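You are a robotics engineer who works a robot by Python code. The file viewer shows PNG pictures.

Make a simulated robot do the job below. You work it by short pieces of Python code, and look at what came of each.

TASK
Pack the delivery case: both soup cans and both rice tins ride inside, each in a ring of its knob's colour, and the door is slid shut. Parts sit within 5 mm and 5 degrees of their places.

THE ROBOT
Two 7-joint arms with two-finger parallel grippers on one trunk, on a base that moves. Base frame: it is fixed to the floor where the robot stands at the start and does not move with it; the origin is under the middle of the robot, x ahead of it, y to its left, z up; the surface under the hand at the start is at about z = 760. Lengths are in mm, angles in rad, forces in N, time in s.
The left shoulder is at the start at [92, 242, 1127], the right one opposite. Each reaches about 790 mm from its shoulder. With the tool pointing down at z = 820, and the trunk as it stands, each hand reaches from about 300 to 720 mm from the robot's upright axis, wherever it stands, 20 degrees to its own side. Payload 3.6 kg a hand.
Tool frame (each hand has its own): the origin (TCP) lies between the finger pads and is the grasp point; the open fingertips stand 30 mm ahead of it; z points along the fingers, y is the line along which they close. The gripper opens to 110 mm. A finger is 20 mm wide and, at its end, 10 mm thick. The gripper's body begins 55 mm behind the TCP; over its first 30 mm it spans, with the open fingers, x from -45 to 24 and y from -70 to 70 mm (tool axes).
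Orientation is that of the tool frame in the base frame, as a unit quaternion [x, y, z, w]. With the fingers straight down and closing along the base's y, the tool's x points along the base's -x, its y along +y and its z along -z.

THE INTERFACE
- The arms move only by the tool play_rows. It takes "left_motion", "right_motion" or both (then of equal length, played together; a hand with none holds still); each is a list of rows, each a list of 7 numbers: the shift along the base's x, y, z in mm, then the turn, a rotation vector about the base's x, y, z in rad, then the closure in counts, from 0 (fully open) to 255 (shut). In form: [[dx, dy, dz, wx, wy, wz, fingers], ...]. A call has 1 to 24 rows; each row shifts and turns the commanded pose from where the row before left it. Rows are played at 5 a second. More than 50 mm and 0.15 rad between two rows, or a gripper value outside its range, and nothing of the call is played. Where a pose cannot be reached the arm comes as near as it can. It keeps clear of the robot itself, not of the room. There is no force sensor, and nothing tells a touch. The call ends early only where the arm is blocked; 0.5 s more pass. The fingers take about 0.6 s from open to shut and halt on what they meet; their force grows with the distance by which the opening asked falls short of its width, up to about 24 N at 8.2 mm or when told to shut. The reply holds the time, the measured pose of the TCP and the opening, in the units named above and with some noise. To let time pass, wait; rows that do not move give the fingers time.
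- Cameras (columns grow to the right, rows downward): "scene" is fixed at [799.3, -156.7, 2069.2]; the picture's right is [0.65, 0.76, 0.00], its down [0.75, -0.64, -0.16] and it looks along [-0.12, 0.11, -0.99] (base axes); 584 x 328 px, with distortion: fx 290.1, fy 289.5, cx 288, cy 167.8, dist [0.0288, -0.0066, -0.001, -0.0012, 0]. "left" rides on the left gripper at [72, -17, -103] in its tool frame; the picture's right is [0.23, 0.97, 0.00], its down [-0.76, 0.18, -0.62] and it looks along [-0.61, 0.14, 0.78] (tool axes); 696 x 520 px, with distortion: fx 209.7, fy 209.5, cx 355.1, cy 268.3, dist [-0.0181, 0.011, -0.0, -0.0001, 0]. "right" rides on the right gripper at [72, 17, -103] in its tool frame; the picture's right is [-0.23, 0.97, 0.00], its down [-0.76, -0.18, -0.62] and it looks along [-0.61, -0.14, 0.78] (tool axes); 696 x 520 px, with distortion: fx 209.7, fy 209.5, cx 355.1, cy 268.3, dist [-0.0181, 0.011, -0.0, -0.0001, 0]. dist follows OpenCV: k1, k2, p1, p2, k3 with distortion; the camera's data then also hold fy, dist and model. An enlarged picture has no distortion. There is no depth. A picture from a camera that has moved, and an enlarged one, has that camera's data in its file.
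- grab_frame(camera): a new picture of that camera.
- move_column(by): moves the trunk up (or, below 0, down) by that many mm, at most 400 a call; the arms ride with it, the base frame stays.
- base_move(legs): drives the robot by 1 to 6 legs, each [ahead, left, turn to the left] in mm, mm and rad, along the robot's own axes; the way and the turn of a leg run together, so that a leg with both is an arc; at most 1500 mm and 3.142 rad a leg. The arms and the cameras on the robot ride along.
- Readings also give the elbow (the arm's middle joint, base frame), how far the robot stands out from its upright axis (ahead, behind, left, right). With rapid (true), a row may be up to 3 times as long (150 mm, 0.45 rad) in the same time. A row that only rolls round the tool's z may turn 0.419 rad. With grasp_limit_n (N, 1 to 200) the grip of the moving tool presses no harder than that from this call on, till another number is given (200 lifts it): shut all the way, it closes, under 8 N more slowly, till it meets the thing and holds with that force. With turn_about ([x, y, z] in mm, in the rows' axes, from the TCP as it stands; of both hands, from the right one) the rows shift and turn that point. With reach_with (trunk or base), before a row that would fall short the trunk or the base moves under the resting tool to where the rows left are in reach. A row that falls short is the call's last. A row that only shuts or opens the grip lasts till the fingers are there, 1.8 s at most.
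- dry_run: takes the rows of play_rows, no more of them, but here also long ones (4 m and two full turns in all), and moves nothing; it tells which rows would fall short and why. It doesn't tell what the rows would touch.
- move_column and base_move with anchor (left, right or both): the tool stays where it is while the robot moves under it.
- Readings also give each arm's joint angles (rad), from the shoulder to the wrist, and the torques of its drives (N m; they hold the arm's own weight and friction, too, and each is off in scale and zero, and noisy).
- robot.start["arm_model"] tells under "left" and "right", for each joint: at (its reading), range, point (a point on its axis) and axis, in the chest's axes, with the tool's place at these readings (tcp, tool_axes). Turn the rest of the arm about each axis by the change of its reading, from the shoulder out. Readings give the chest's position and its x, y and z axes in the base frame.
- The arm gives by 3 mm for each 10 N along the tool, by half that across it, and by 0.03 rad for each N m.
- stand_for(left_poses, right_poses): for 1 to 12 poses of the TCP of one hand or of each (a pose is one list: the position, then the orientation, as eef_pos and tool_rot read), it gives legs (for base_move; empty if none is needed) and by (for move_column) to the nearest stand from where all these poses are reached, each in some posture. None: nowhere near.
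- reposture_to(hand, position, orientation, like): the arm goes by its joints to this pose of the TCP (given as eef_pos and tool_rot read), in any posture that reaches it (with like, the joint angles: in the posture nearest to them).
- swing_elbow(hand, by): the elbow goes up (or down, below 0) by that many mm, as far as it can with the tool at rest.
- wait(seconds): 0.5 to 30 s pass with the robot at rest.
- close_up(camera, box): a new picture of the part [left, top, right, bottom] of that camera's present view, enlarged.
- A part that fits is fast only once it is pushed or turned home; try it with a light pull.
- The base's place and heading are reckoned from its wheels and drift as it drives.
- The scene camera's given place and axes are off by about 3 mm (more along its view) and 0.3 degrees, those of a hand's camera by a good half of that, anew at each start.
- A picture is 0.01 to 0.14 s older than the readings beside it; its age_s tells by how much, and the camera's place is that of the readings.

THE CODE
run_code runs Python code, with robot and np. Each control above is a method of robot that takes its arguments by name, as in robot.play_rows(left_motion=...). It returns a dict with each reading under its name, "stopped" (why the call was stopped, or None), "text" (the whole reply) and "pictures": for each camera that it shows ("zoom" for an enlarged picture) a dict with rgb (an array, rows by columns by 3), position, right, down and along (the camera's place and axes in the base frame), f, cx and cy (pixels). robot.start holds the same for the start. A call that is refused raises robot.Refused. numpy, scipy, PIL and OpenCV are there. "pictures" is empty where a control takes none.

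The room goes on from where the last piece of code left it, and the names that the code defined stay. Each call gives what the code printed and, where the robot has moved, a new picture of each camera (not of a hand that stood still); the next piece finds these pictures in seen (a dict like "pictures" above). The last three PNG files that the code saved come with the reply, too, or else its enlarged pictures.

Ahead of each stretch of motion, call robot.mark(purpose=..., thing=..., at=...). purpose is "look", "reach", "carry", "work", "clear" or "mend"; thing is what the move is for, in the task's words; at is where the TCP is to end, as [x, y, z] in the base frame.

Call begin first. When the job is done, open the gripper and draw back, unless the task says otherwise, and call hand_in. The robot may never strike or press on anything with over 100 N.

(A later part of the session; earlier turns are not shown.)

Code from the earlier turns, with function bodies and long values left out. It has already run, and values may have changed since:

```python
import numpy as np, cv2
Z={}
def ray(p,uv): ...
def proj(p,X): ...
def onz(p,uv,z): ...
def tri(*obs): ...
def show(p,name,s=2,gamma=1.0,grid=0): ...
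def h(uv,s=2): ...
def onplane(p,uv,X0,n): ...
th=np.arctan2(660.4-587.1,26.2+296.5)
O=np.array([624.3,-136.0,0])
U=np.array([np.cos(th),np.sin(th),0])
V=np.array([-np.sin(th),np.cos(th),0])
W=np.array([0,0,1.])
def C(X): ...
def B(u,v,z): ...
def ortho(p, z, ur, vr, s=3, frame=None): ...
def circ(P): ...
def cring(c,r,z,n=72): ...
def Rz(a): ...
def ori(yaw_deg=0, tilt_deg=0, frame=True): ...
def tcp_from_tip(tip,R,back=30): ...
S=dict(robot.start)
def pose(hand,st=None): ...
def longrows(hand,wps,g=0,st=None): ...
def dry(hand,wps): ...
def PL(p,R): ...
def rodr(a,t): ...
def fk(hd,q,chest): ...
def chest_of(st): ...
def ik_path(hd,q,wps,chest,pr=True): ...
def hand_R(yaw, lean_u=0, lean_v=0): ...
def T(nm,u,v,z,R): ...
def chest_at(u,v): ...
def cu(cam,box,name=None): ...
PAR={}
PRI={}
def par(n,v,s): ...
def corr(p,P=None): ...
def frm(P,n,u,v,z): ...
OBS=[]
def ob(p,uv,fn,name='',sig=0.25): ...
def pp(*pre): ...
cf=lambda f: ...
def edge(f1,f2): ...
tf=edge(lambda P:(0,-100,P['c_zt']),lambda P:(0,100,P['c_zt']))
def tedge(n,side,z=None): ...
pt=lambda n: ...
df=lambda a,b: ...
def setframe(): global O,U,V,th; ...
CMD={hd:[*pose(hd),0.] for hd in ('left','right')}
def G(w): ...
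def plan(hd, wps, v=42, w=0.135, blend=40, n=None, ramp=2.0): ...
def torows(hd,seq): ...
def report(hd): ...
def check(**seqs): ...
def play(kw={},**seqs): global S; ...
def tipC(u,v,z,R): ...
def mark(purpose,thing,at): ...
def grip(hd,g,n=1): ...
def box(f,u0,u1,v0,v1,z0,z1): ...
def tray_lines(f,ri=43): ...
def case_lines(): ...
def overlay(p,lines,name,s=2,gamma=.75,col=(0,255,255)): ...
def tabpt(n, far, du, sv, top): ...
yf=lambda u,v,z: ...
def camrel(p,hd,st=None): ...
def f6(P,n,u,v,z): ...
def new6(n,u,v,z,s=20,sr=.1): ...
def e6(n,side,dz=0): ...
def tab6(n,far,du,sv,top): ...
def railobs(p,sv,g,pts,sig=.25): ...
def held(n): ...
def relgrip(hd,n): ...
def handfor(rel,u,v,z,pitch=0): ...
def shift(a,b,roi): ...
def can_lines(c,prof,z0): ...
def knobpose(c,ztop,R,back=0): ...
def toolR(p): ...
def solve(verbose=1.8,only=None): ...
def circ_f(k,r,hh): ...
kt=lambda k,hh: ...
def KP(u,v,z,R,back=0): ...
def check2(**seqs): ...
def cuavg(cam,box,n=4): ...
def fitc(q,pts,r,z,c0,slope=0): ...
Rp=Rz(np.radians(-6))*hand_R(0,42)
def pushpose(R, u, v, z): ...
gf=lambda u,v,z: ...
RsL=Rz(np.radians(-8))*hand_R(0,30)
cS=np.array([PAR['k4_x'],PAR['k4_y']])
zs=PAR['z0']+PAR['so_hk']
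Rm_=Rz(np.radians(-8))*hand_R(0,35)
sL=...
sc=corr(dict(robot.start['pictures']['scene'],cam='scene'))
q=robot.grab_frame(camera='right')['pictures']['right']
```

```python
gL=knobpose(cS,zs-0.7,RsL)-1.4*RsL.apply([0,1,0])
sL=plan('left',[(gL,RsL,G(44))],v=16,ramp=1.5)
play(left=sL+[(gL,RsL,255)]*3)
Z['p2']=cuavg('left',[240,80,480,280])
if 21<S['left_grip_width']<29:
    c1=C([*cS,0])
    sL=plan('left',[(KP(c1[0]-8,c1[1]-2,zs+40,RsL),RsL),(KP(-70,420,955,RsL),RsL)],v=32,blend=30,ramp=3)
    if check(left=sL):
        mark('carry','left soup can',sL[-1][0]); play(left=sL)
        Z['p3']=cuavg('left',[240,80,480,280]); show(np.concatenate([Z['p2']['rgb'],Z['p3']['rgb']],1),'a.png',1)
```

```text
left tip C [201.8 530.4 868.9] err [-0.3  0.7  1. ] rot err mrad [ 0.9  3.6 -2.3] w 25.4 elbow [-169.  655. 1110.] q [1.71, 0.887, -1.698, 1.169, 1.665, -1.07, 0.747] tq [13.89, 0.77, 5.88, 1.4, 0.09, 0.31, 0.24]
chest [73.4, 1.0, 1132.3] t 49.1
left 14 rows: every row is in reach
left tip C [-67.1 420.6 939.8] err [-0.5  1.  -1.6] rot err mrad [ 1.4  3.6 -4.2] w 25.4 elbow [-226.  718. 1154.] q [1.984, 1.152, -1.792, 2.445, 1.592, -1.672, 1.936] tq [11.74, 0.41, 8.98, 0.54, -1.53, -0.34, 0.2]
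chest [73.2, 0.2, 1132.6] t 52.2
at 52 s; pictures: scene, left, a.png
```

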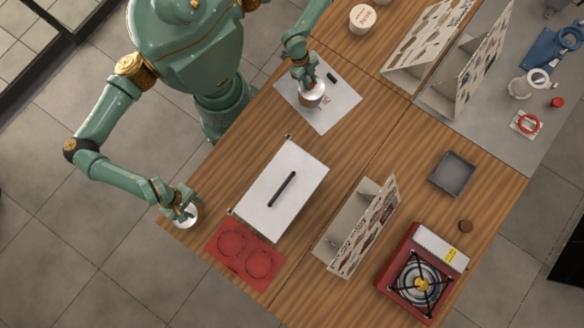

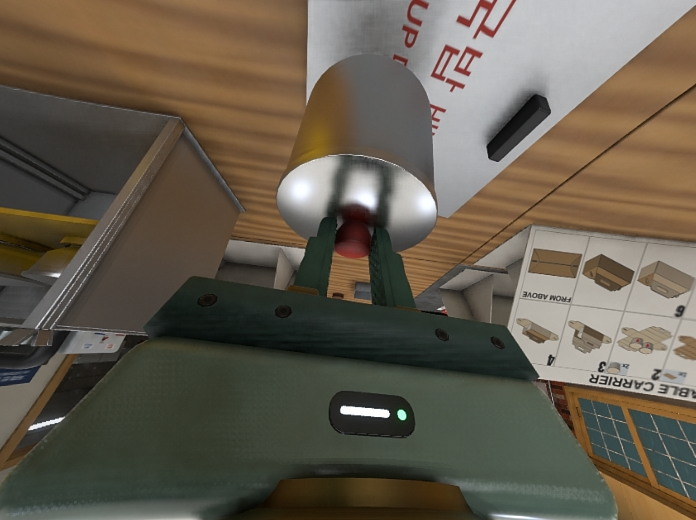

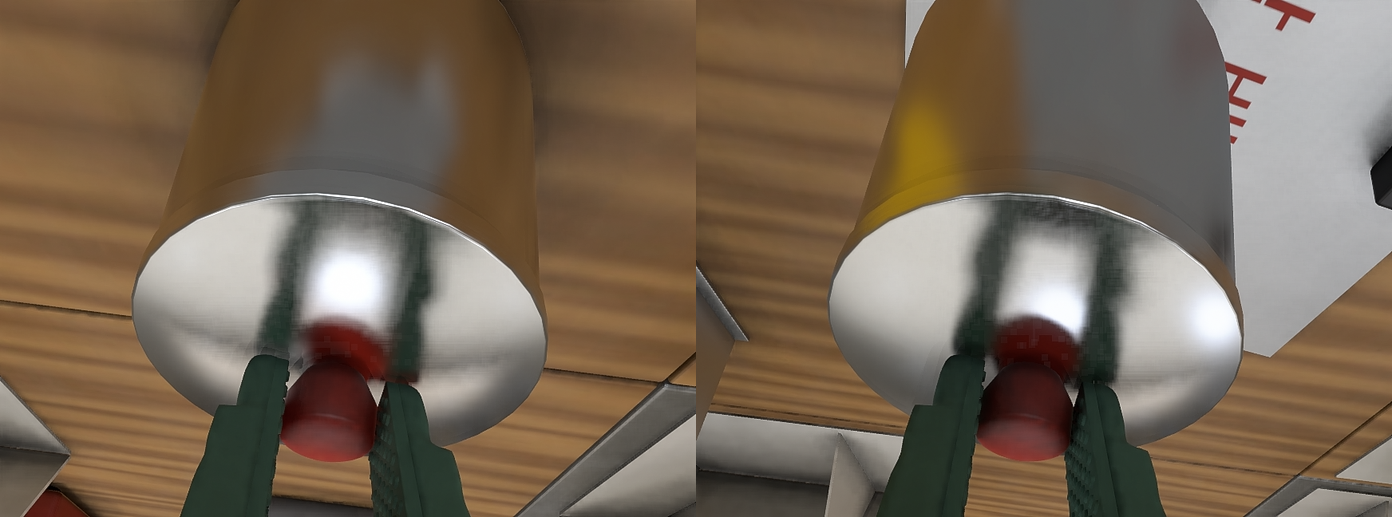

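```python
Z['q1']=cuavg('right',[290,0,490,200]); Z['q2']=cuavg('scene',[200,210,292,296])
tg=B(-568,40,0); x0,y0,a0=S['robot x, y, heading']; dth=th-a0
d=Rz(-a0).apply(tg-np.array([x0,y0,0]))[:2]; s_,c_=np.sin(dth)/dth,(1-np.cos(dth))/dth
leg=np.linalg.solve([[s_,-c_],[c_,s_]],d); print(tg,leg,dth)
for hd in ('left','right'):
    tip=CMD[hd][0]+30*CMD[hd][1].apply([0,0,1])
    for f in (0,.25,.5,.75,1):
        a=dth*f+1e-9; t=np.array([[np.sin(a),-(1-np.cos(a))],[1-np.cos(a),np.sin(a)]])@leg/dth
        print(hd,C(Rz(a).apply(tip)+[*t,0]).round(0),end=' ')
    print()
mark('reach','red tray',B(115,-388,800))
pre=S
S=robot.base_move(legs=[[float(leg[0]),float(leg[1]),float(dth)]]); print(S['text'])
```

```text
[  58.6 -224.7    0. ] [  33.6 -230. ] 0.2239333631260482
left [-67. 420. 941.] left [-78. 390. 941.] left [-89. 359. 941.] left [-97. 328. 941.] left [-104.  297.  941.] 
right [-100. -235. 1030.] right [ -75. -266. 1030.] right [ -49. -295. 1030.] right [ -21. -322. 1030.] right [   9. -349. 1030.] 
clock: 54.1
left_eef_pos: [438.2, 123.4, 966.4]
left_tool_rot: [-0.144, 0.955, 0.039, 0.255]
left_grip_width: 25.4
left_joint angles: [1.984, 1.154, -1.791, 2.445, 1.593, -1.674, 1.934]
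left_joint torques: [11.69, -0.09, 8.96, 0.29, -1.53, -0.25, 0.18]
left_elbow: [182.0, 325.0, 1153.2]
right_eef_pos: [695.3, -483.9, 1057.8]
right_tool_rot: [0.958, 0.217, 0.185, -0.042]
right_grip_width: 46.6
right_joint angles: [2.15, 1.168, -1.73, 1.665, -2.005, 1.648, -0.218]
right_joint torques: [8.42, -4.83, 5.04, -0.78, -0.32, -0.34, -0.13]
right_elbow: [397.1, -680.7, 1178.4]
trunk travel left (down, up): [-246.0, 517.0]
robot x, y, heading: [63.1, -226.2, 0.225]
stands out: [617.0, 295.0, 580.0, 582.0]
chest position: [128.7, -209.4, 1132.7]
chest axes: [[0.9559, 0.2137, -0.2015], [-0.2185, 0.9758, -0.0012], [0.1963, 0.0452, 0.9795]]
at 54 s; pictures: scene, right, left, 369_zoom.png, 370_zoom.png, 371_zoom.png
```

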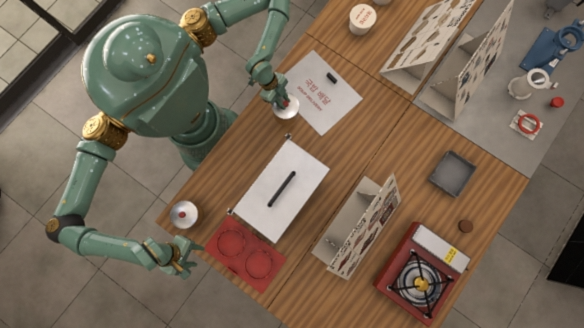

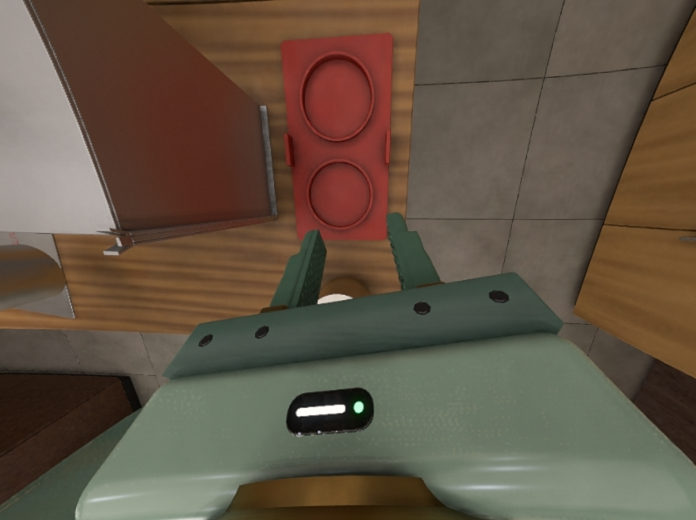

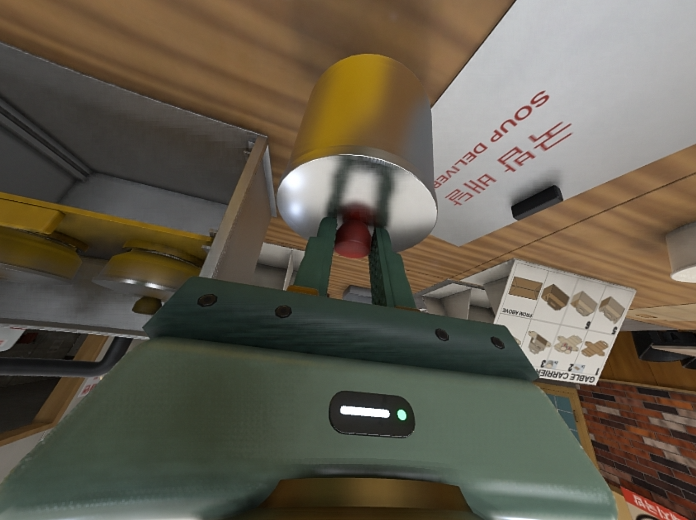

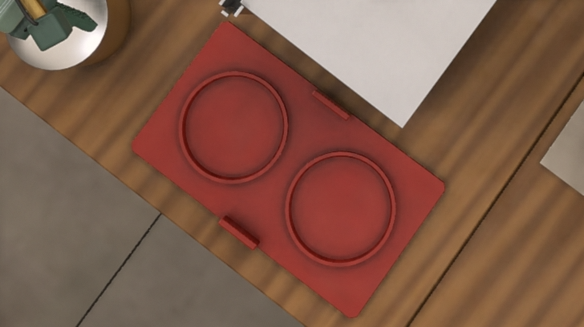

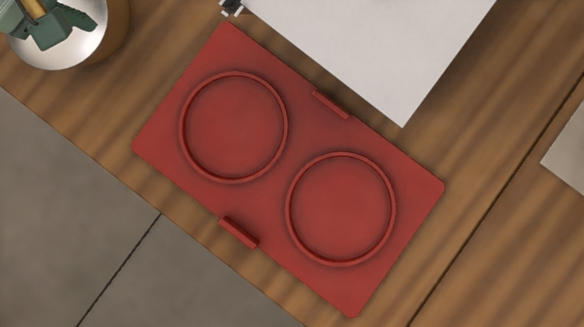

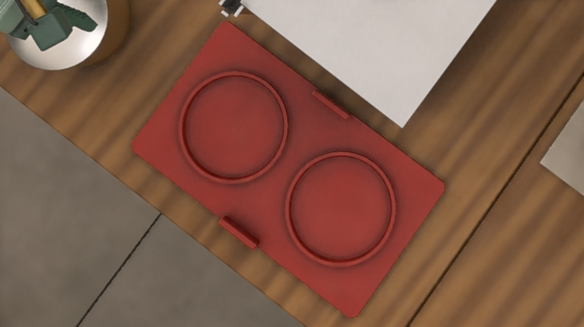

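```python
xa,ya,aa=pre['robot x, y, heading']; xb,yb,ab=S['robot x, y, heading']
for hd in ('left','right'):
    Rb=Rz(ab-aa); CMD[hd][0]=Rb.apply(CMD[hd][0]-[xa,ya,0])+[xb,yb,0]; CMD[hd][1]=Rb*CMD[hd][1]
    report(hd); print('fk-cmd',fk(hd,S[hd+'_joint angles'],chest_of(S))[0]-CMD[hd][0])
STAND=1
par('st1_x',0,6);par('st1_y',0,6);par('st1_a',0,.01)
par('r_x',0,1e3);par('r_y',0,1e3);par('r_a',th+np.pi/2+.012,.1)
PAR['r_x'],PAR['r_y']=B(115,-302,0)[:2]; PRI['r_x']=(PAR['r_x'],20);PRI['r_y']=(PAR['r_y'],20)
rf=lambda u,v,z:frm(PAR,'r',u,v,PAR['z0']+PAR['t_t']+z)
Z['t1']=cuavg('right',[240,20,420,250]); overlay(Z['t1'],tray_lines(rf,58)+case_lines()[:17],'a.png')
Z['t2']=cuavg('right',[60,90,300,270]); overlay(Z['t2'],case_lines()[:17],'b.png')
Z['t3']=cuavg('left',[0,70,300,295]); overlay(Z['t3'],case_lines(),'c.png',gamma=.6)
```

```text
left tip C [-106.   296.7  940.4] err [-5.   1.2 -1. ] rot err mrad [ 0.5  1.8 -9.7] w 25.4 elbow [-326.  549. 1153.] q [1.984, 1.154, -1.791, 2.445, 1.593, -1.674, 1.934] tq [11.69, -0.09, 8.96, 0.29, -1.53, -0.25, 0.18]
fk-cmd [-6.  -0.7 -0.5]
right tip C [   6.5 -351.1 1030. ] err [-6.6 -1.3 -0. ] rot err mrad [-0.9  2.2 -3.4] w 46.6 elbow [-339. -480. 1178.] q [2.15, 1.168, -1.73, 1.665, -2.005, 1.648, -0.218] tq [8.42, -4.83, 5.04, -0.78, -0.32, -0.34, -0.13]
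fk-cmd [-9.  -3.2  0.1]
note: fk vs cmd [-9.  -3.2  0.1] fk vs reported [-0.9 -2.2  0.1]
note: fk vs cmd [-9.  -3.2  0.1] fk vs reported [-0.9 -2.2  0.1]
note: fk vs cmd [-6.  -0.7 -0.5] fk vs reported [-1.7  0.3  0.4]
at 54 s; pictures: a.png, b.png, c.png
```

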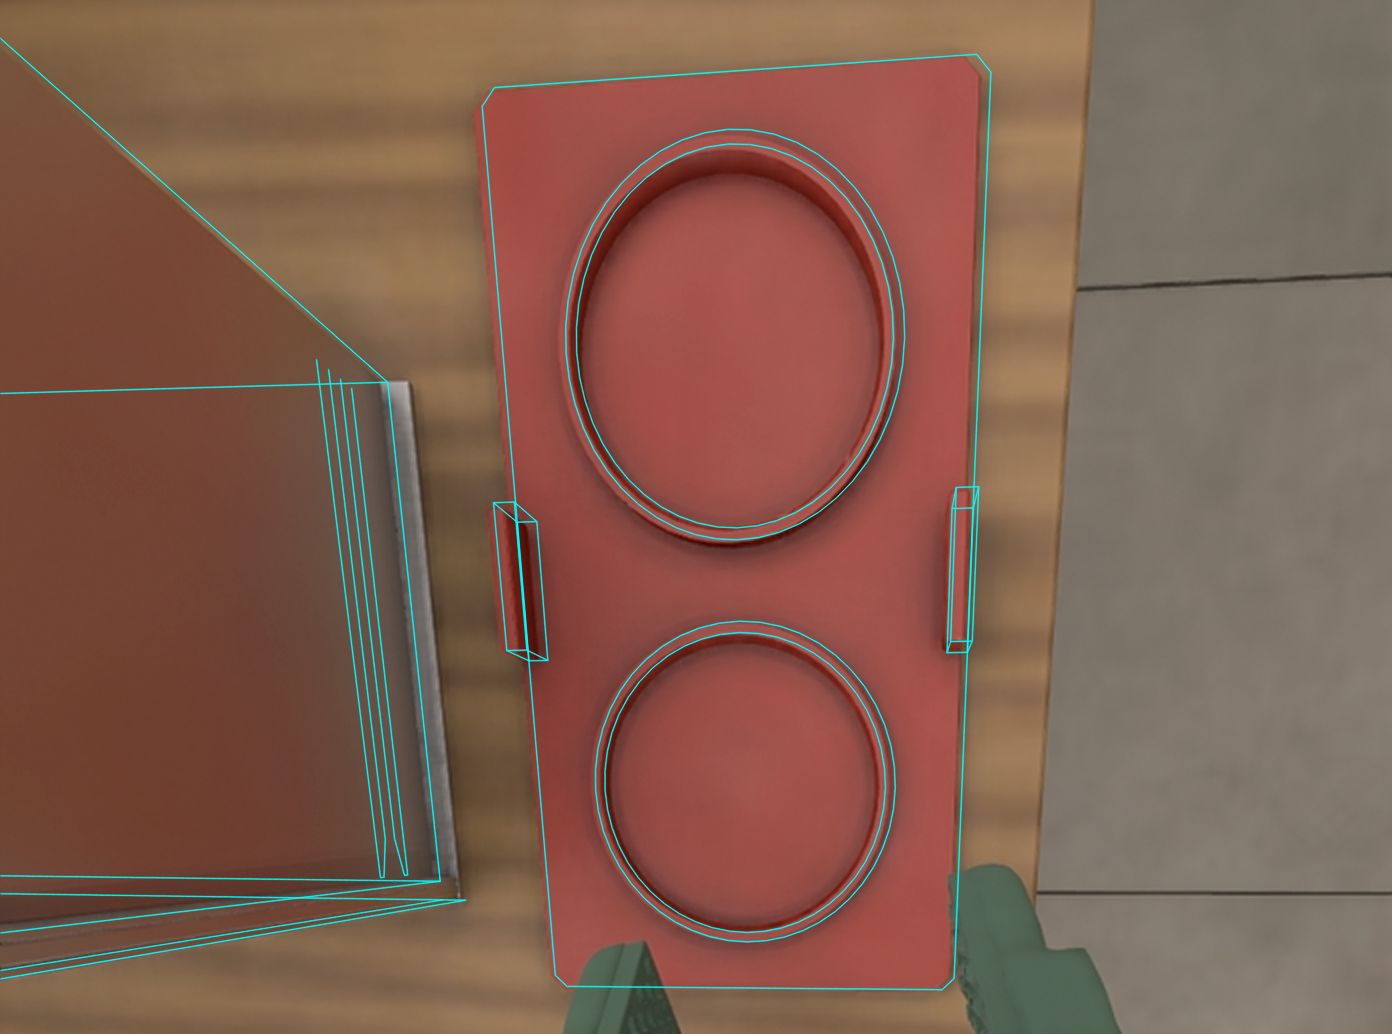

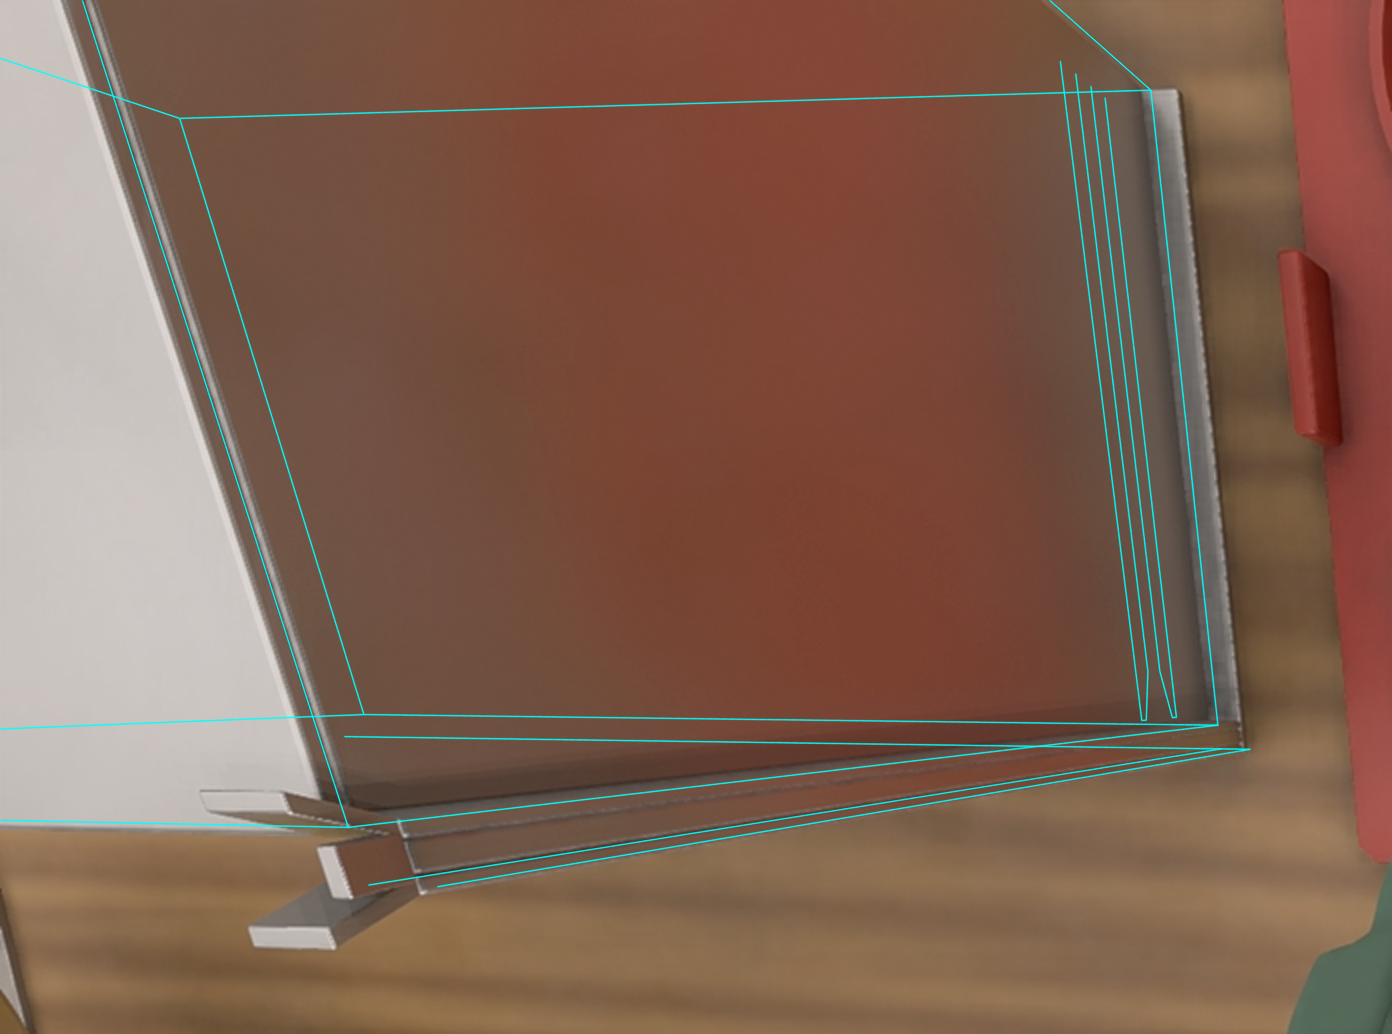

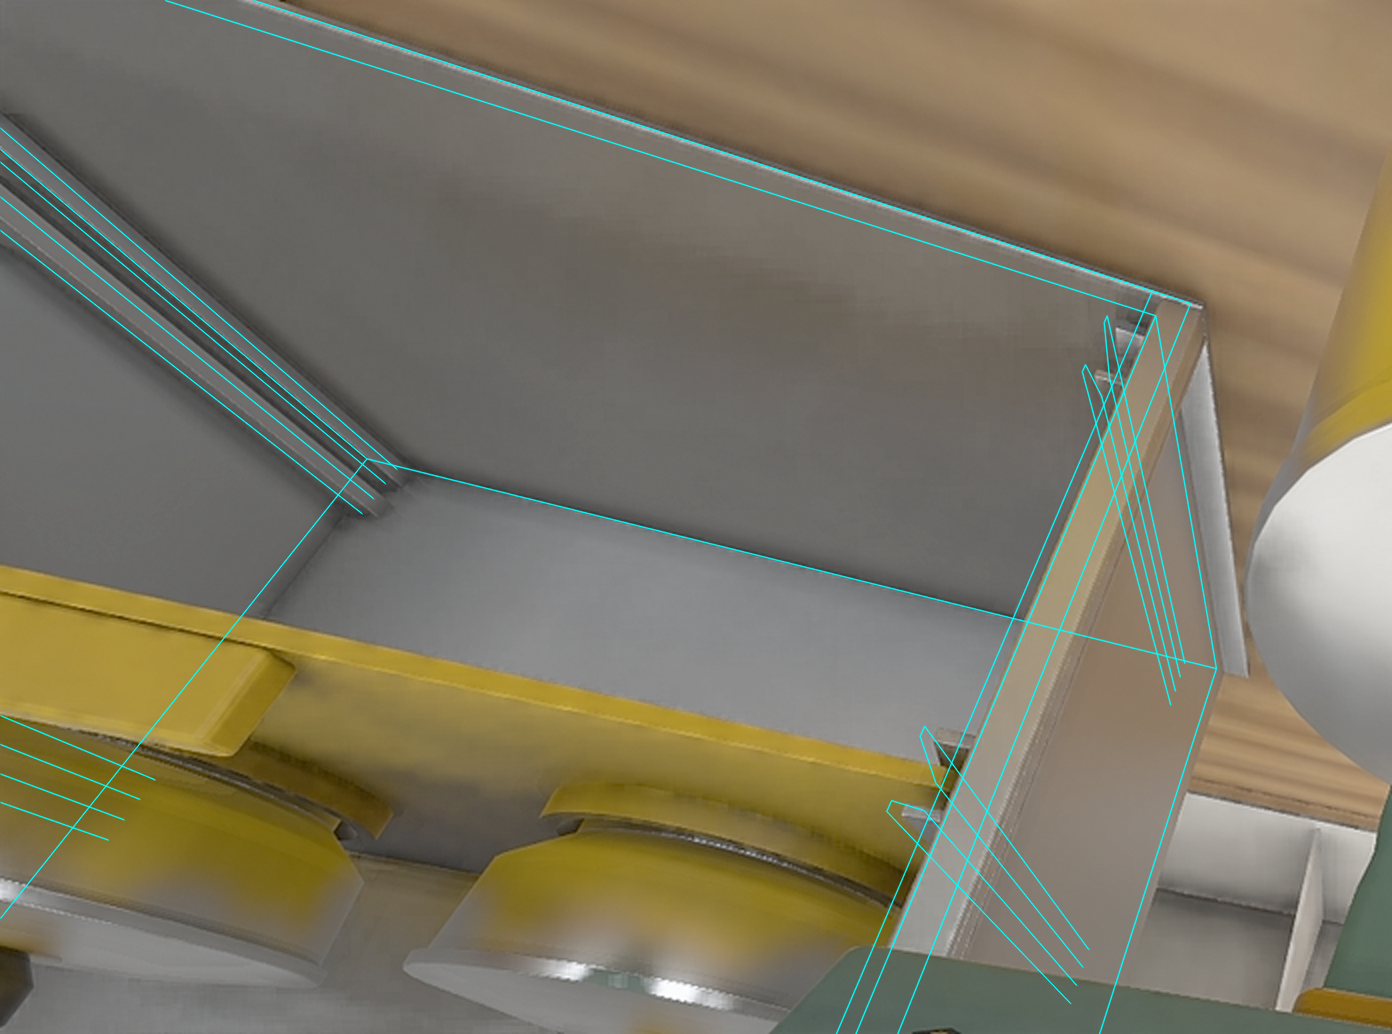

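```python
c_old,c_new=chest_of(pre),chest_of(S)
ha=np.arctan2(c_new[1][1,0],c_new[1][0,0])-np.arctan2(c_old[1][1,0],c_old[1][0,0]); print(ha)
for hd in ('left','right'):
    Rb=Rz(ab-aa); p=Rb.inv().apply(CMD[hd][0]-[xb,yb,0])+[xa,ya,0]; R=Rb.inv()*CMD[hd][1]
    d=p-[*c_old[0][:2],0]; CMD[hd][0]=Rz(ha).apply(d)+[*c_new[0][:2],0]; CMD[hd][1]=Rz(ha)*R
    report(hd); print('fk-cmd',fk(hd,S[hd+'_joint angles'],chest_of(S))[0]-CMD[hd][0])
fl=lambda u,s:cf(lambda P:(P['c_D'] if u else P['c_uff'],s*P['c_wff'],P['z0']+2))
ob(Z['t1'],h((409,381)),fl(1,-1),'st1',.4);ob(Z['t1'],h((461,897)),fl(0,-1),'st1',.5);ob(Z['t2'],h((1178,90)),fl(1,-1),'st1',.4)
ob(Z['t2'],h((422,893)),cf(lambda P:(P['c_uf'],-P['c_wf'],P['c_zt'])),'st1',.6)
ob(Z['t2'],h((4,826)),tf,'st1',.6)
ob(Z['t3'],h((1203,307)),fl(0,1),'st1',.4);ob(Z['t3'],h((1248,677)),fl(1,1),'st1',.4)
for uv,g,sg,m in [((1117,329),'c_g1',-1,'c_mo'),((1095,379),'c_g1',1,'c_mo'),((938,730),'c_g2',-1,'c_mo'),((902,816),'c_g2',1,'c_mo')]:
    ob(Z['t3'],h(uv),cf(lambda P,g=g,sg=sg,m=m:(P['c_ur'],P['c_ra'],P[g]+sg*P[m])),'st1',.5)
for uv in [(260,2),(1100,275)]: ob(Z['t3'],h(uv),edge(lambda P:(P['c_uff'],-150,P['z0']+2),lambda P:(P['c_uff'],150,P['z0']+2)),'st1',.4)
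solve(only=('st1',));pp('st1')
# red tray frame: +u of the tray points to the case (left), 'near' side is the free one
for side,pts in [('near',[(980,90),(950,860)]),('far',[(477,125),(546,960)]),('right',[(500,88),(955,57)]),('left',[(680,987),(930,990)])]:
    for uv in pts: ob(Z['t1'],h(uv),tedge('r',side),'r_'+side,.4)
solve(only=('r_',));pp('r_');print(C([PAR['r_x'],PAR['r_y'],0]),PAR['r_a']-th-np.pi/2)
overlay(Z['t1'],tray_lines(rf,58)+case_lines()[:17],'a.png');overlay(Z['q2'],tray_lines(rf,58),'b.png');overlay(Z['t3'],case_lines(),'c.png',gamma=.6)
```

```text
0.21994240734157575
left tip C [-106.   296.7  940.4] err [-1.   2.4 -1. ] rot err mrad [ 0.5  1.8 -3.7] w 25.4 elbow [-326.  549. 1153.] q [1.984, 1.154, -1.791, 2.445, 1.593, -1.674, 1.934] tq [11.69, -0.09, 8.96, 0.29, -1.53, -0.25, 0.18]
fk-cmd [-2.3  1.3 -0.5]
right tip C [   6.5 -351.1 1030. ] err [ 1.4  0.6 -0. ] rot err mrad [-0.9  2.3  2.7] w 46.6 elbow [-339. -480. 1178.] q [2.15, 1.168, -1.73, 1.665, -2.005, 1.648, -0.218] tq [8.42, -4.83, 5.04, -0.78, -0.32, -0.34, -0.13]
fk-cmd [-1.6  0.3  0.1]
rms 1.04
  res st1 left [1116.5  328.5] [ 0.4 -3.9]
st1_x=0.7±0.2, st1_y=-3.0±0.2, st1_a=0.0028±0.0012
rms 0.3
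r_x=800.7±0.3, r_y=-406.6±0.4, r_a=1.8066±0.0022
[ 115.4 -301.5    0. ] 0.0128365256839158
at 54 s; pictures: a.png, b.png, c.png
```

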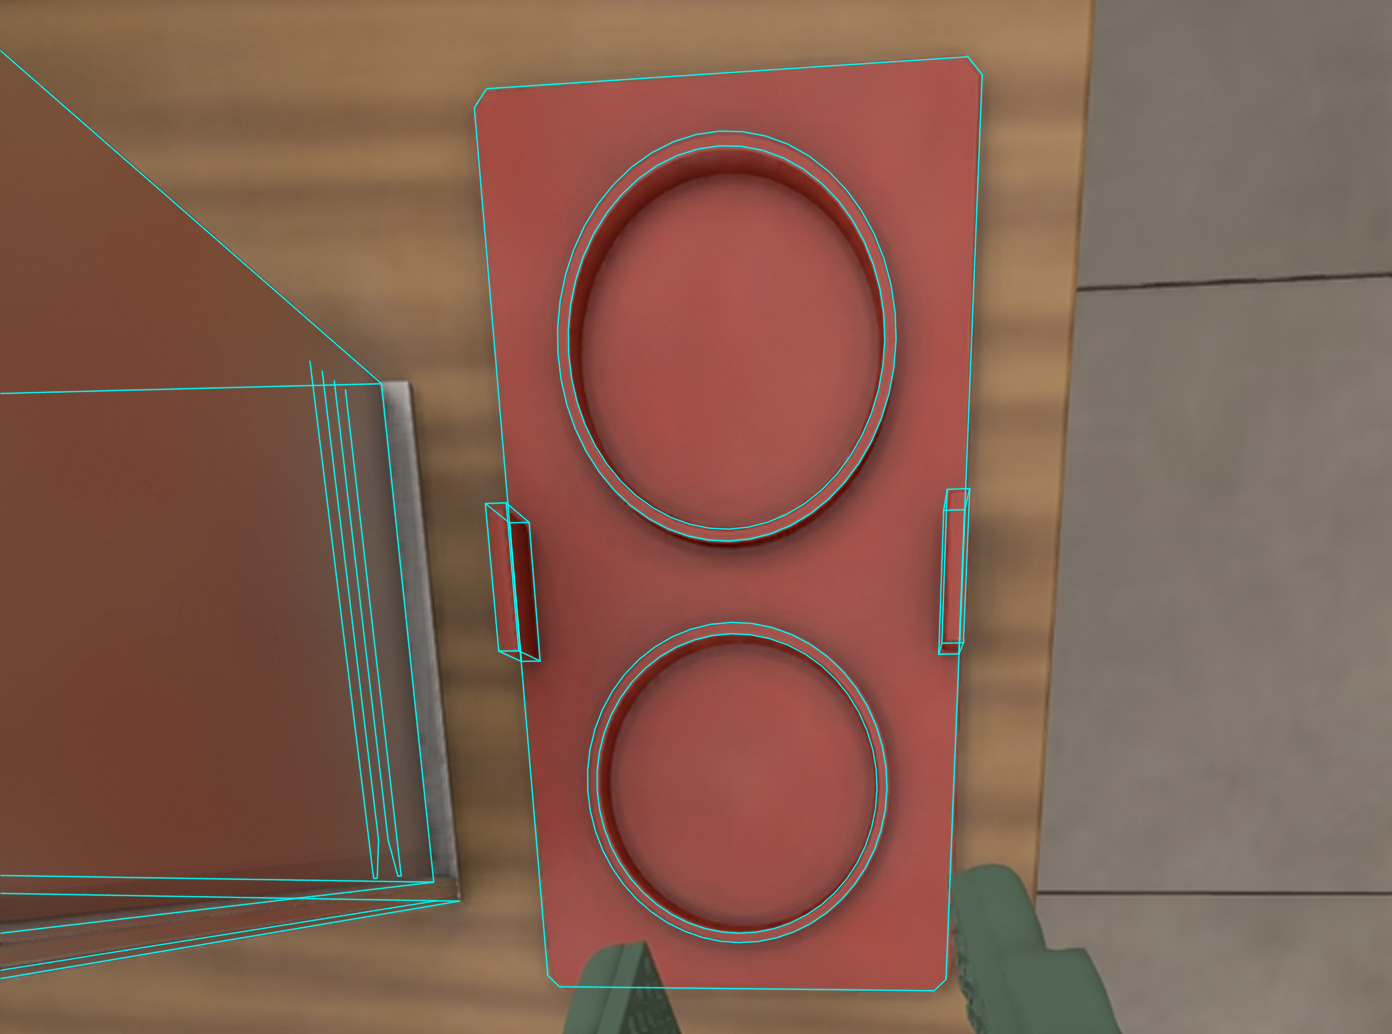

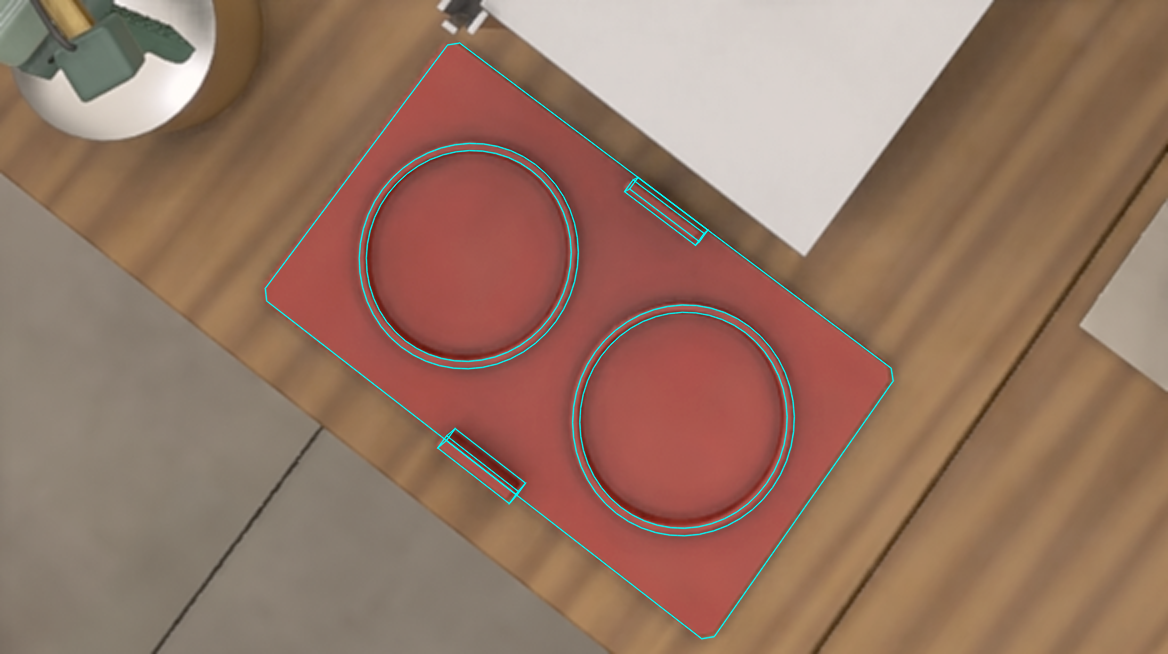

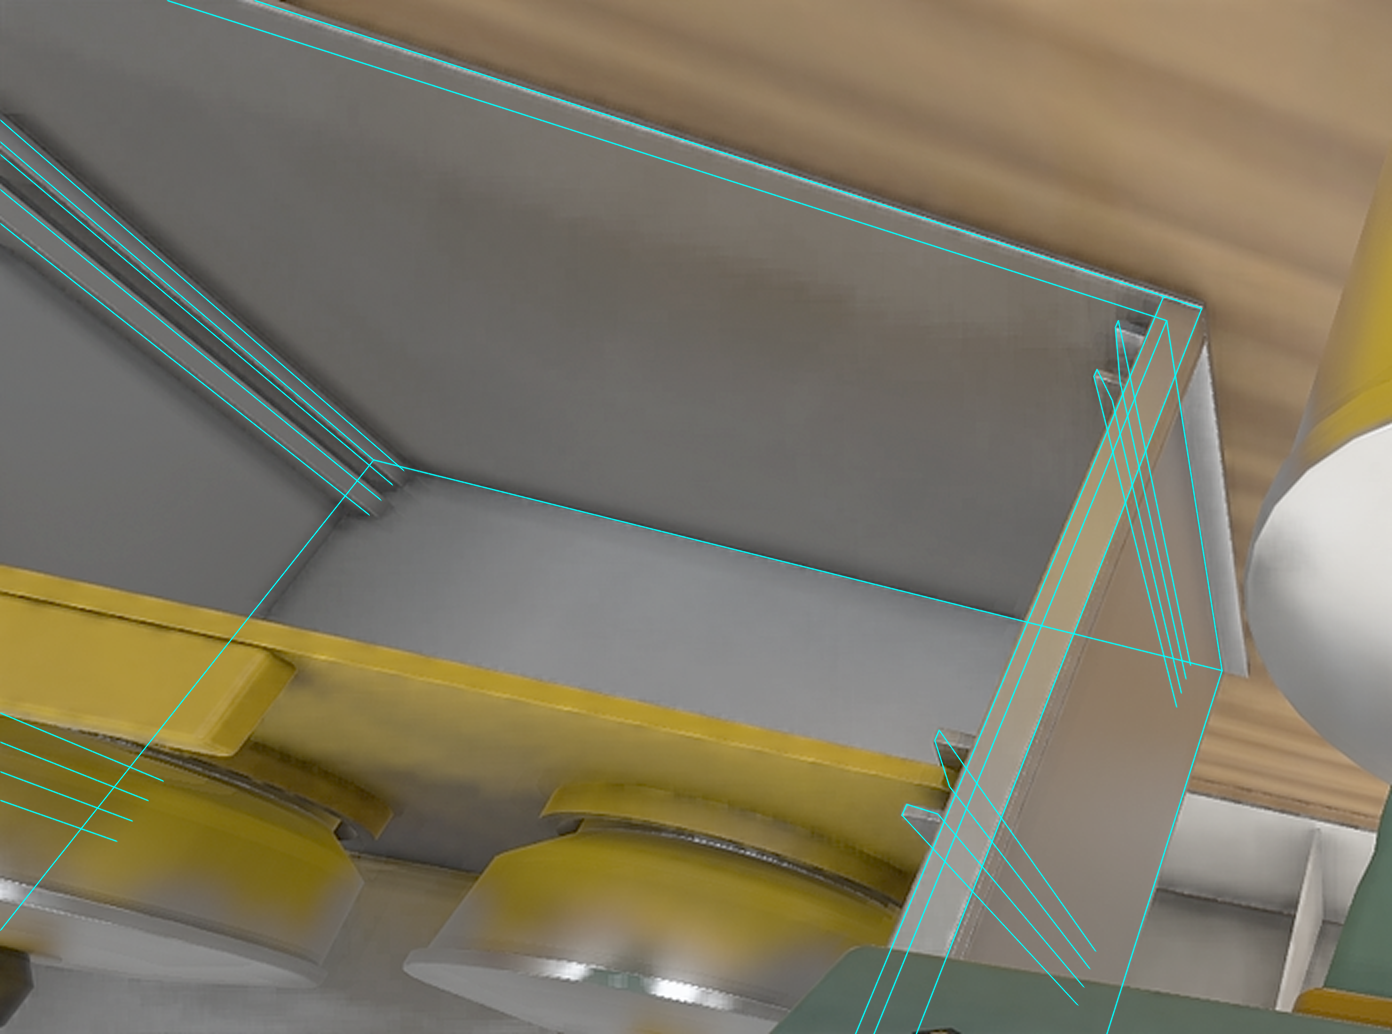

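```python
Oc=O.copy(); dA=PAR['st1_a']; dT=np.array([PAR['st1_x'],PAR['st1_y'],0]); Rinv=rodr(W,-dA)
w2r=lambda X: Rinv@(np.array(X,float)-Oc-dT)+Oc
for n in ('c','r','d','k1','k2','k3','k4'):
    X=w2r([PAR[n+'_x'],PAR[n+'_y'],0]); PAR[n+'_x'],PAR[n+'_y']=X[:2]; PRI[n+'_x']=(X[0],20);PRI[n+'_y']=(X[1],20)
    if n+'_a' in PAR: PAR[n+'_a']-=dA
def corr(p,P=None):
    P=P or PAR; c=p['cam']; A=np.array([p['right'],p['down'],p['along']],float).T
    q=dict(p); pos=np.array(p['position'],float)+A@np.array([P[f'{c}_t{i}'] for i in range(3)])
    rv=np.array([P[f'{c}_r{i}'] for i in range(3)]); n=np.linalg.norm(rv)
    if n>0: A=A@rodr(rv/n,n)
    if c=='scene' or p.get('stand',0)==0: pos=w2r(pos); A=Rinv@A
    q['position']=pos;q['right'],q['down'],q['along']=A.T; return q
setframe(); OBS[:]=[]
CMD['right'][0]=CMD['right'][0]+[-.8,.4,0]; CMD['left'][0]=CMD['left'][0]+[-1.8,1.5,0]
dyaw=PAR['r_a']-th-np.pi/2
RR=Rz(dyaw)*hand_R(-180,20); zt=PAR['z0']+PAR['t_t']
tabR=frm(PAR,'r',-PAR['t_d']+3.6,-3,zt+5.8); print(C(tabR))
gRed=tcp_from_tip(tabR,RR); ax=RR.apply([0,0,1])
R90=hand_R(-180,20); R45=Rz(-np.pi/4)*R90; R90=Rz(-np.pi/2)*R90
route=[(gRed-45*ax,RR),(gRed,RR),(gRed+[0,0,60]-10*V,RR),(tipC(70,-440,900,RR),Rz(-.3)*RR),(tipC(-10,-455,912,R45),Rz(-.3)*R45),(tipC(-120,-430,912,R90),R90),(tipC(-200,-330,912,R90),R90),(tipC(-202,-150,912,R90),R90),(tipC(-202,-40,900,R90),R90),(tipC(-202,-3,787,R90),R90),(tipC(-103,-3,787,R90),R90)]
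dry('right',route)
_=ik_path('right',S['right_joint angles'],[(str(i),a,b) for i,(a,b) in enumerate(route)],chest_of(S))
seq=plan('right',[(gRed-110*ax,RR,G(42)),(gRed-38*ax,RR,G(40))],v=38,blend=30)
if check(right=seq):
    mark('reach','red tray',gRed); play(right=seq)
    Z['u1']=cuavg('right',[160,60,520,330]); overlay(Z['u1'],tray_lines(rf,58),'a.png')
```

```text
[ 119.5 -387.3  772.4]
every row is in reach
0          err   0.0 0.00 q  1.63  0.84 -1.71  1.05 -1.92  1.14 -0.07 elbow [-250. -419. 1093.] sw 549
1          err   0.0 0.00 q  1.54  0.72 -1.68  0.83 -1.86  1.06 -0.16 elbow [-232. -391. 1067.] sw 572
2          err   0.0 0.00 q  1.66  0.79 -1.69  0.93 -1.89  1.19 -0.18 elbow [-239. -408. 1098.] sw 563
3          err   0.0 0.00 q  1.84  1.01 -1.75  1.24 -2.07  1.37  0.17 elbow [-288. -457. 1136.] sw 522
4          err   0.0 0.00 q  1.95  1.14 -1.84  1.56 -2.38  1.73  1.01 elbow [-322. -478. 1149.] sw 467
5          err   0.0 0.00 q  2.03  1.30 -1.91  1.94 -2.51  2.06  1.51 elbow [-369. -500. 1148.] sw 387
6          err   0.0 0.00 q  2.05  1.26 -1.91  2.37 -2.51  2.20  1.88 elbow [-357. -495. 1153.] sw 282
7          err   0.0 0.00 q  1.92  0.61 -1.76  2.28 -2.29  2.19  2.46 elbow [-207. -361. 1164.] sw 306
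8          err   0.0 0.00 q  1.86  0.23 -1.73  2.03 -2.24  2.18  2.60 elbow [-168. -249. 1152.] sw 367
9          err   0.0 0.00 q  1.63  0.08 -1.88  1.82 -2.39  2.02  2.69 elbow [-169. -203. 1076.] sw 415
10         err   0.0 0.00 q  1.68  0.04 -1.89  1.46 -2.30  1.93  2.40 elbow [-167. -193. 1090.] sw 486
right 9 rows: every row is in reach
right tip C [ 106.8 -388.9  806.5] err [ 0.4 -1.3 -1.6] rot err mrad [-5.1  4.6  0.2] w 40.5 elbow [-249. -416. 1089.] q [1.613, 0.826, -1.693, 1.026, -1.93, 1.14, -0.086] tq [11.82, 2.44, 4.4, -0.42, -0.15, -0.39, -0.11]
chest [130.1, -207.9, 1133.2] t 56.4
at 56 s; pictures: scene, right, a.png
```

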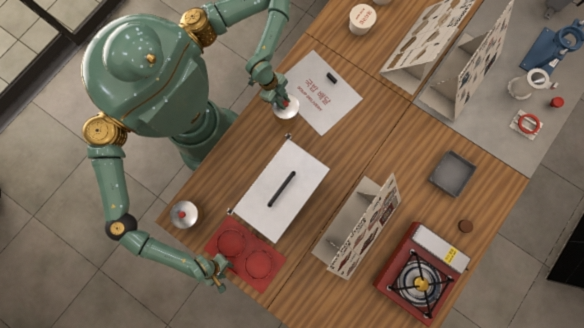

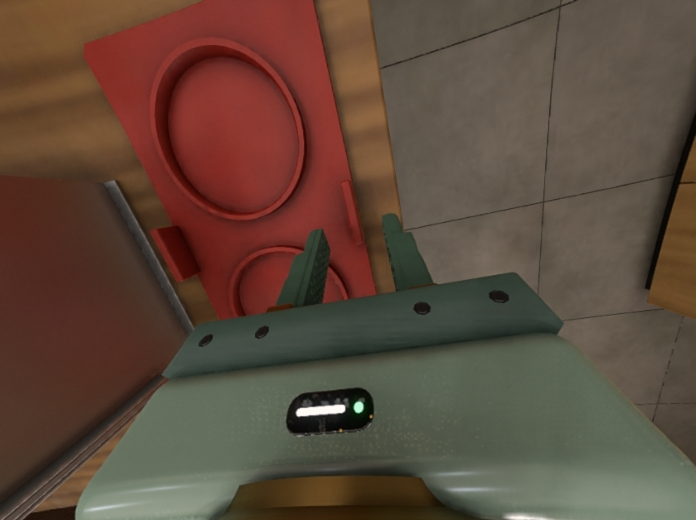

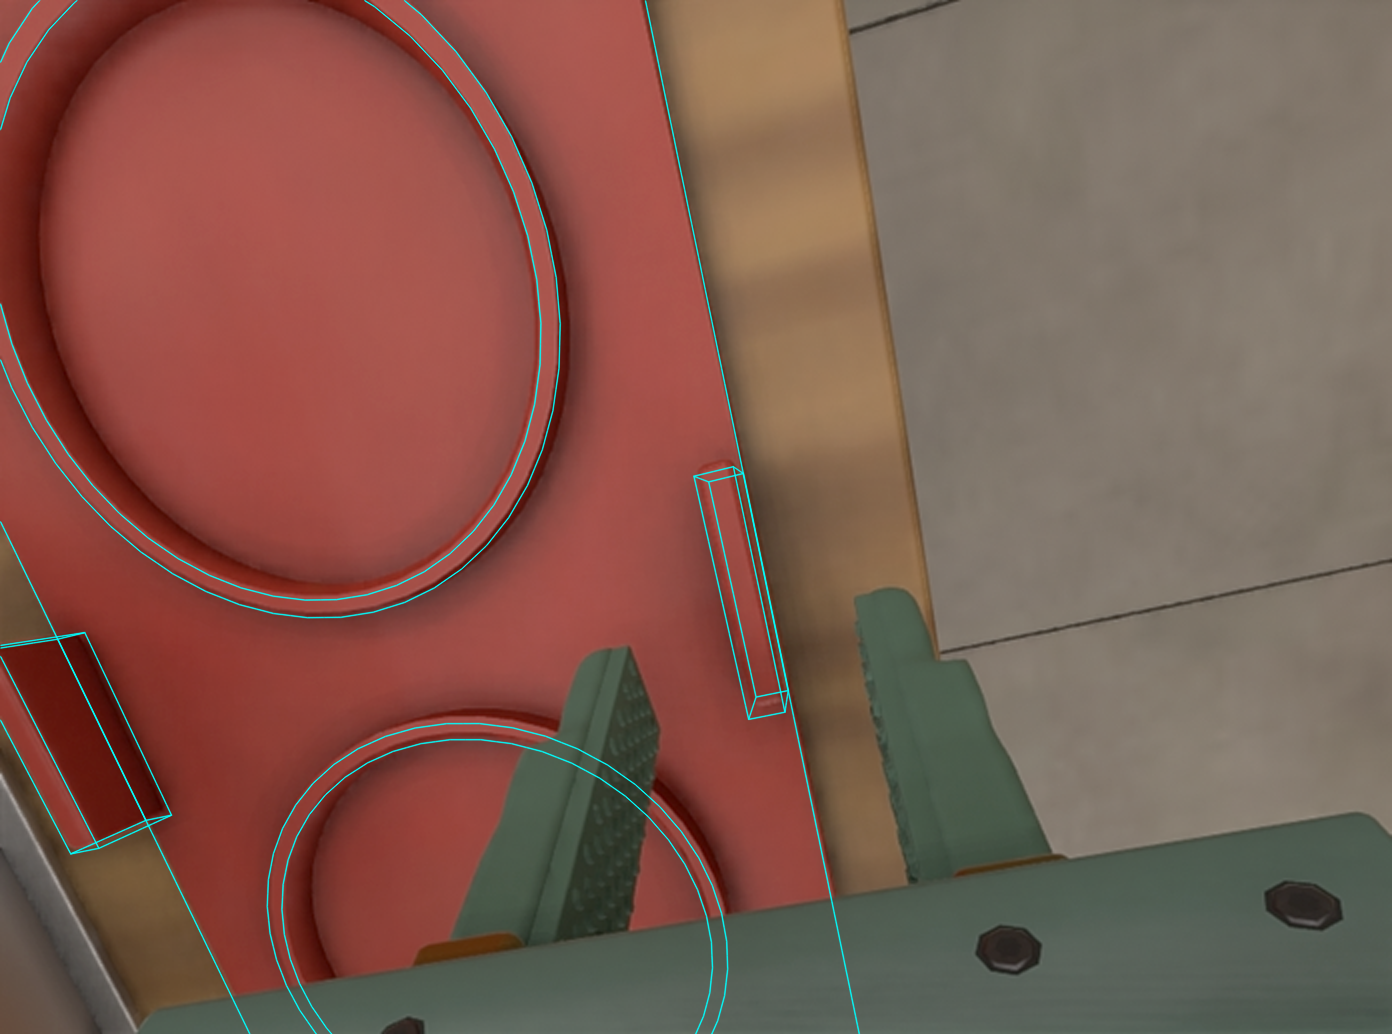

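```python
gRed=gRed+0.8*U+[0,0,0.5]
seq=plan('right',[(gRed,RR,G(30))],v=15,ramp=1.5)
play(right=seq+[(gRed,RR,255)]*3)
Z['u2']=cuavg('right',[160,60,520,330]); overlay(Z['u2'],tray_lines(rf,58),'a.png')
Rt0=Rz(PAR['r_a']); pt0=rf(0,0,0); relR=(Rt0.inv().apply(gRed-pt0),Rt0.inv()*RR)
def trayat(p,R):
    Rm=R*relR[1].inv(); return p-Rm.apply(relR[0]),Rm
def trayhand(u,v,z,yaw): # tab position (u,v), tray top z, yaw (deg) from the insert heading
    Rm=Rz(th+np.radians(yaw)); c=B(u,v,z)+Rm.apply([86,0,0]); return (c+Rm.apply(relR[0]),Rm*relR[1])
y0=np.degrees(PAR['r_a']-th)
wps=[trayhand(116.5,-389,810,y0),trayhand(85,-440,875,72),trayhand(0,-462,903,32),trayhand(-110,-440,905,0),trayhand(-203,-350,905,0),trayhand(-205,-110,905,0),trayhand(-205,-20,850,0),trayhand(-203,0,782,0)]
seq=plan('right',wps,v=36,w=.11,blend=35,ramp=3)
per=np.array([(a,b) for a in np.linspace(-90,90,19) for b in np.linspace(-160,160,33)])
k2=C([PAR['k2_x'],PAR['k2_y'],0])
for p,R,g in seq:
    c,Rm=trayat(p,R); X=np.array([C(x) for x in c+Rm.apply(np.c_[per,np.full(len(per),-5)])])
    dcase=np.hypot(np.maximum(np.maximum(-8.5-X[:,0],X[:,0]-188),0),np.maximum(np.abs(X[:,1])-176,0)).min()
    dcan=np.hypot(np.maximum(np.hypot(X[:,0]-k2[0],X[:,1]-k2[1])-56,0),np.maximum(X[:,2]-883,0)).min()
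    print(f'{dcase:.0f}/{dcan:.0f}',end=' ')
print(); check(right=seq)
```

```text
right tip C [ 119.5 -388.6  771.4] err [-0.8 -1.2 -1.5] rot err mrad [-2.3  0.6 -1.3] w 7.8 elbow [-233. -393. 1068.] q [1.529, 0.724, -1.66, 0.841, -1.876, 1.072, -0.161] tq [11.75, 3.24, 3.7, -0.56, -0.04, 0.0, -0.14]
chest [130.2, -207.8, 1133.2] t 58.6
35/78 35/78 40/78 43/76 45/75 44/72 40/64 38/55 38/46 41/41 47/39 55/37 61/33 67/28 76/26 87/23 95/18 84/17 60/17 35/17 16/17 19/17 19/17 19/17 20/17 20/17 20/16 20/7 20/29 20/58 20/79 19/88 19/93 18/95 
right 34 rows: every row is in reach
at 59 s; pictures: scene, right, a.png
```

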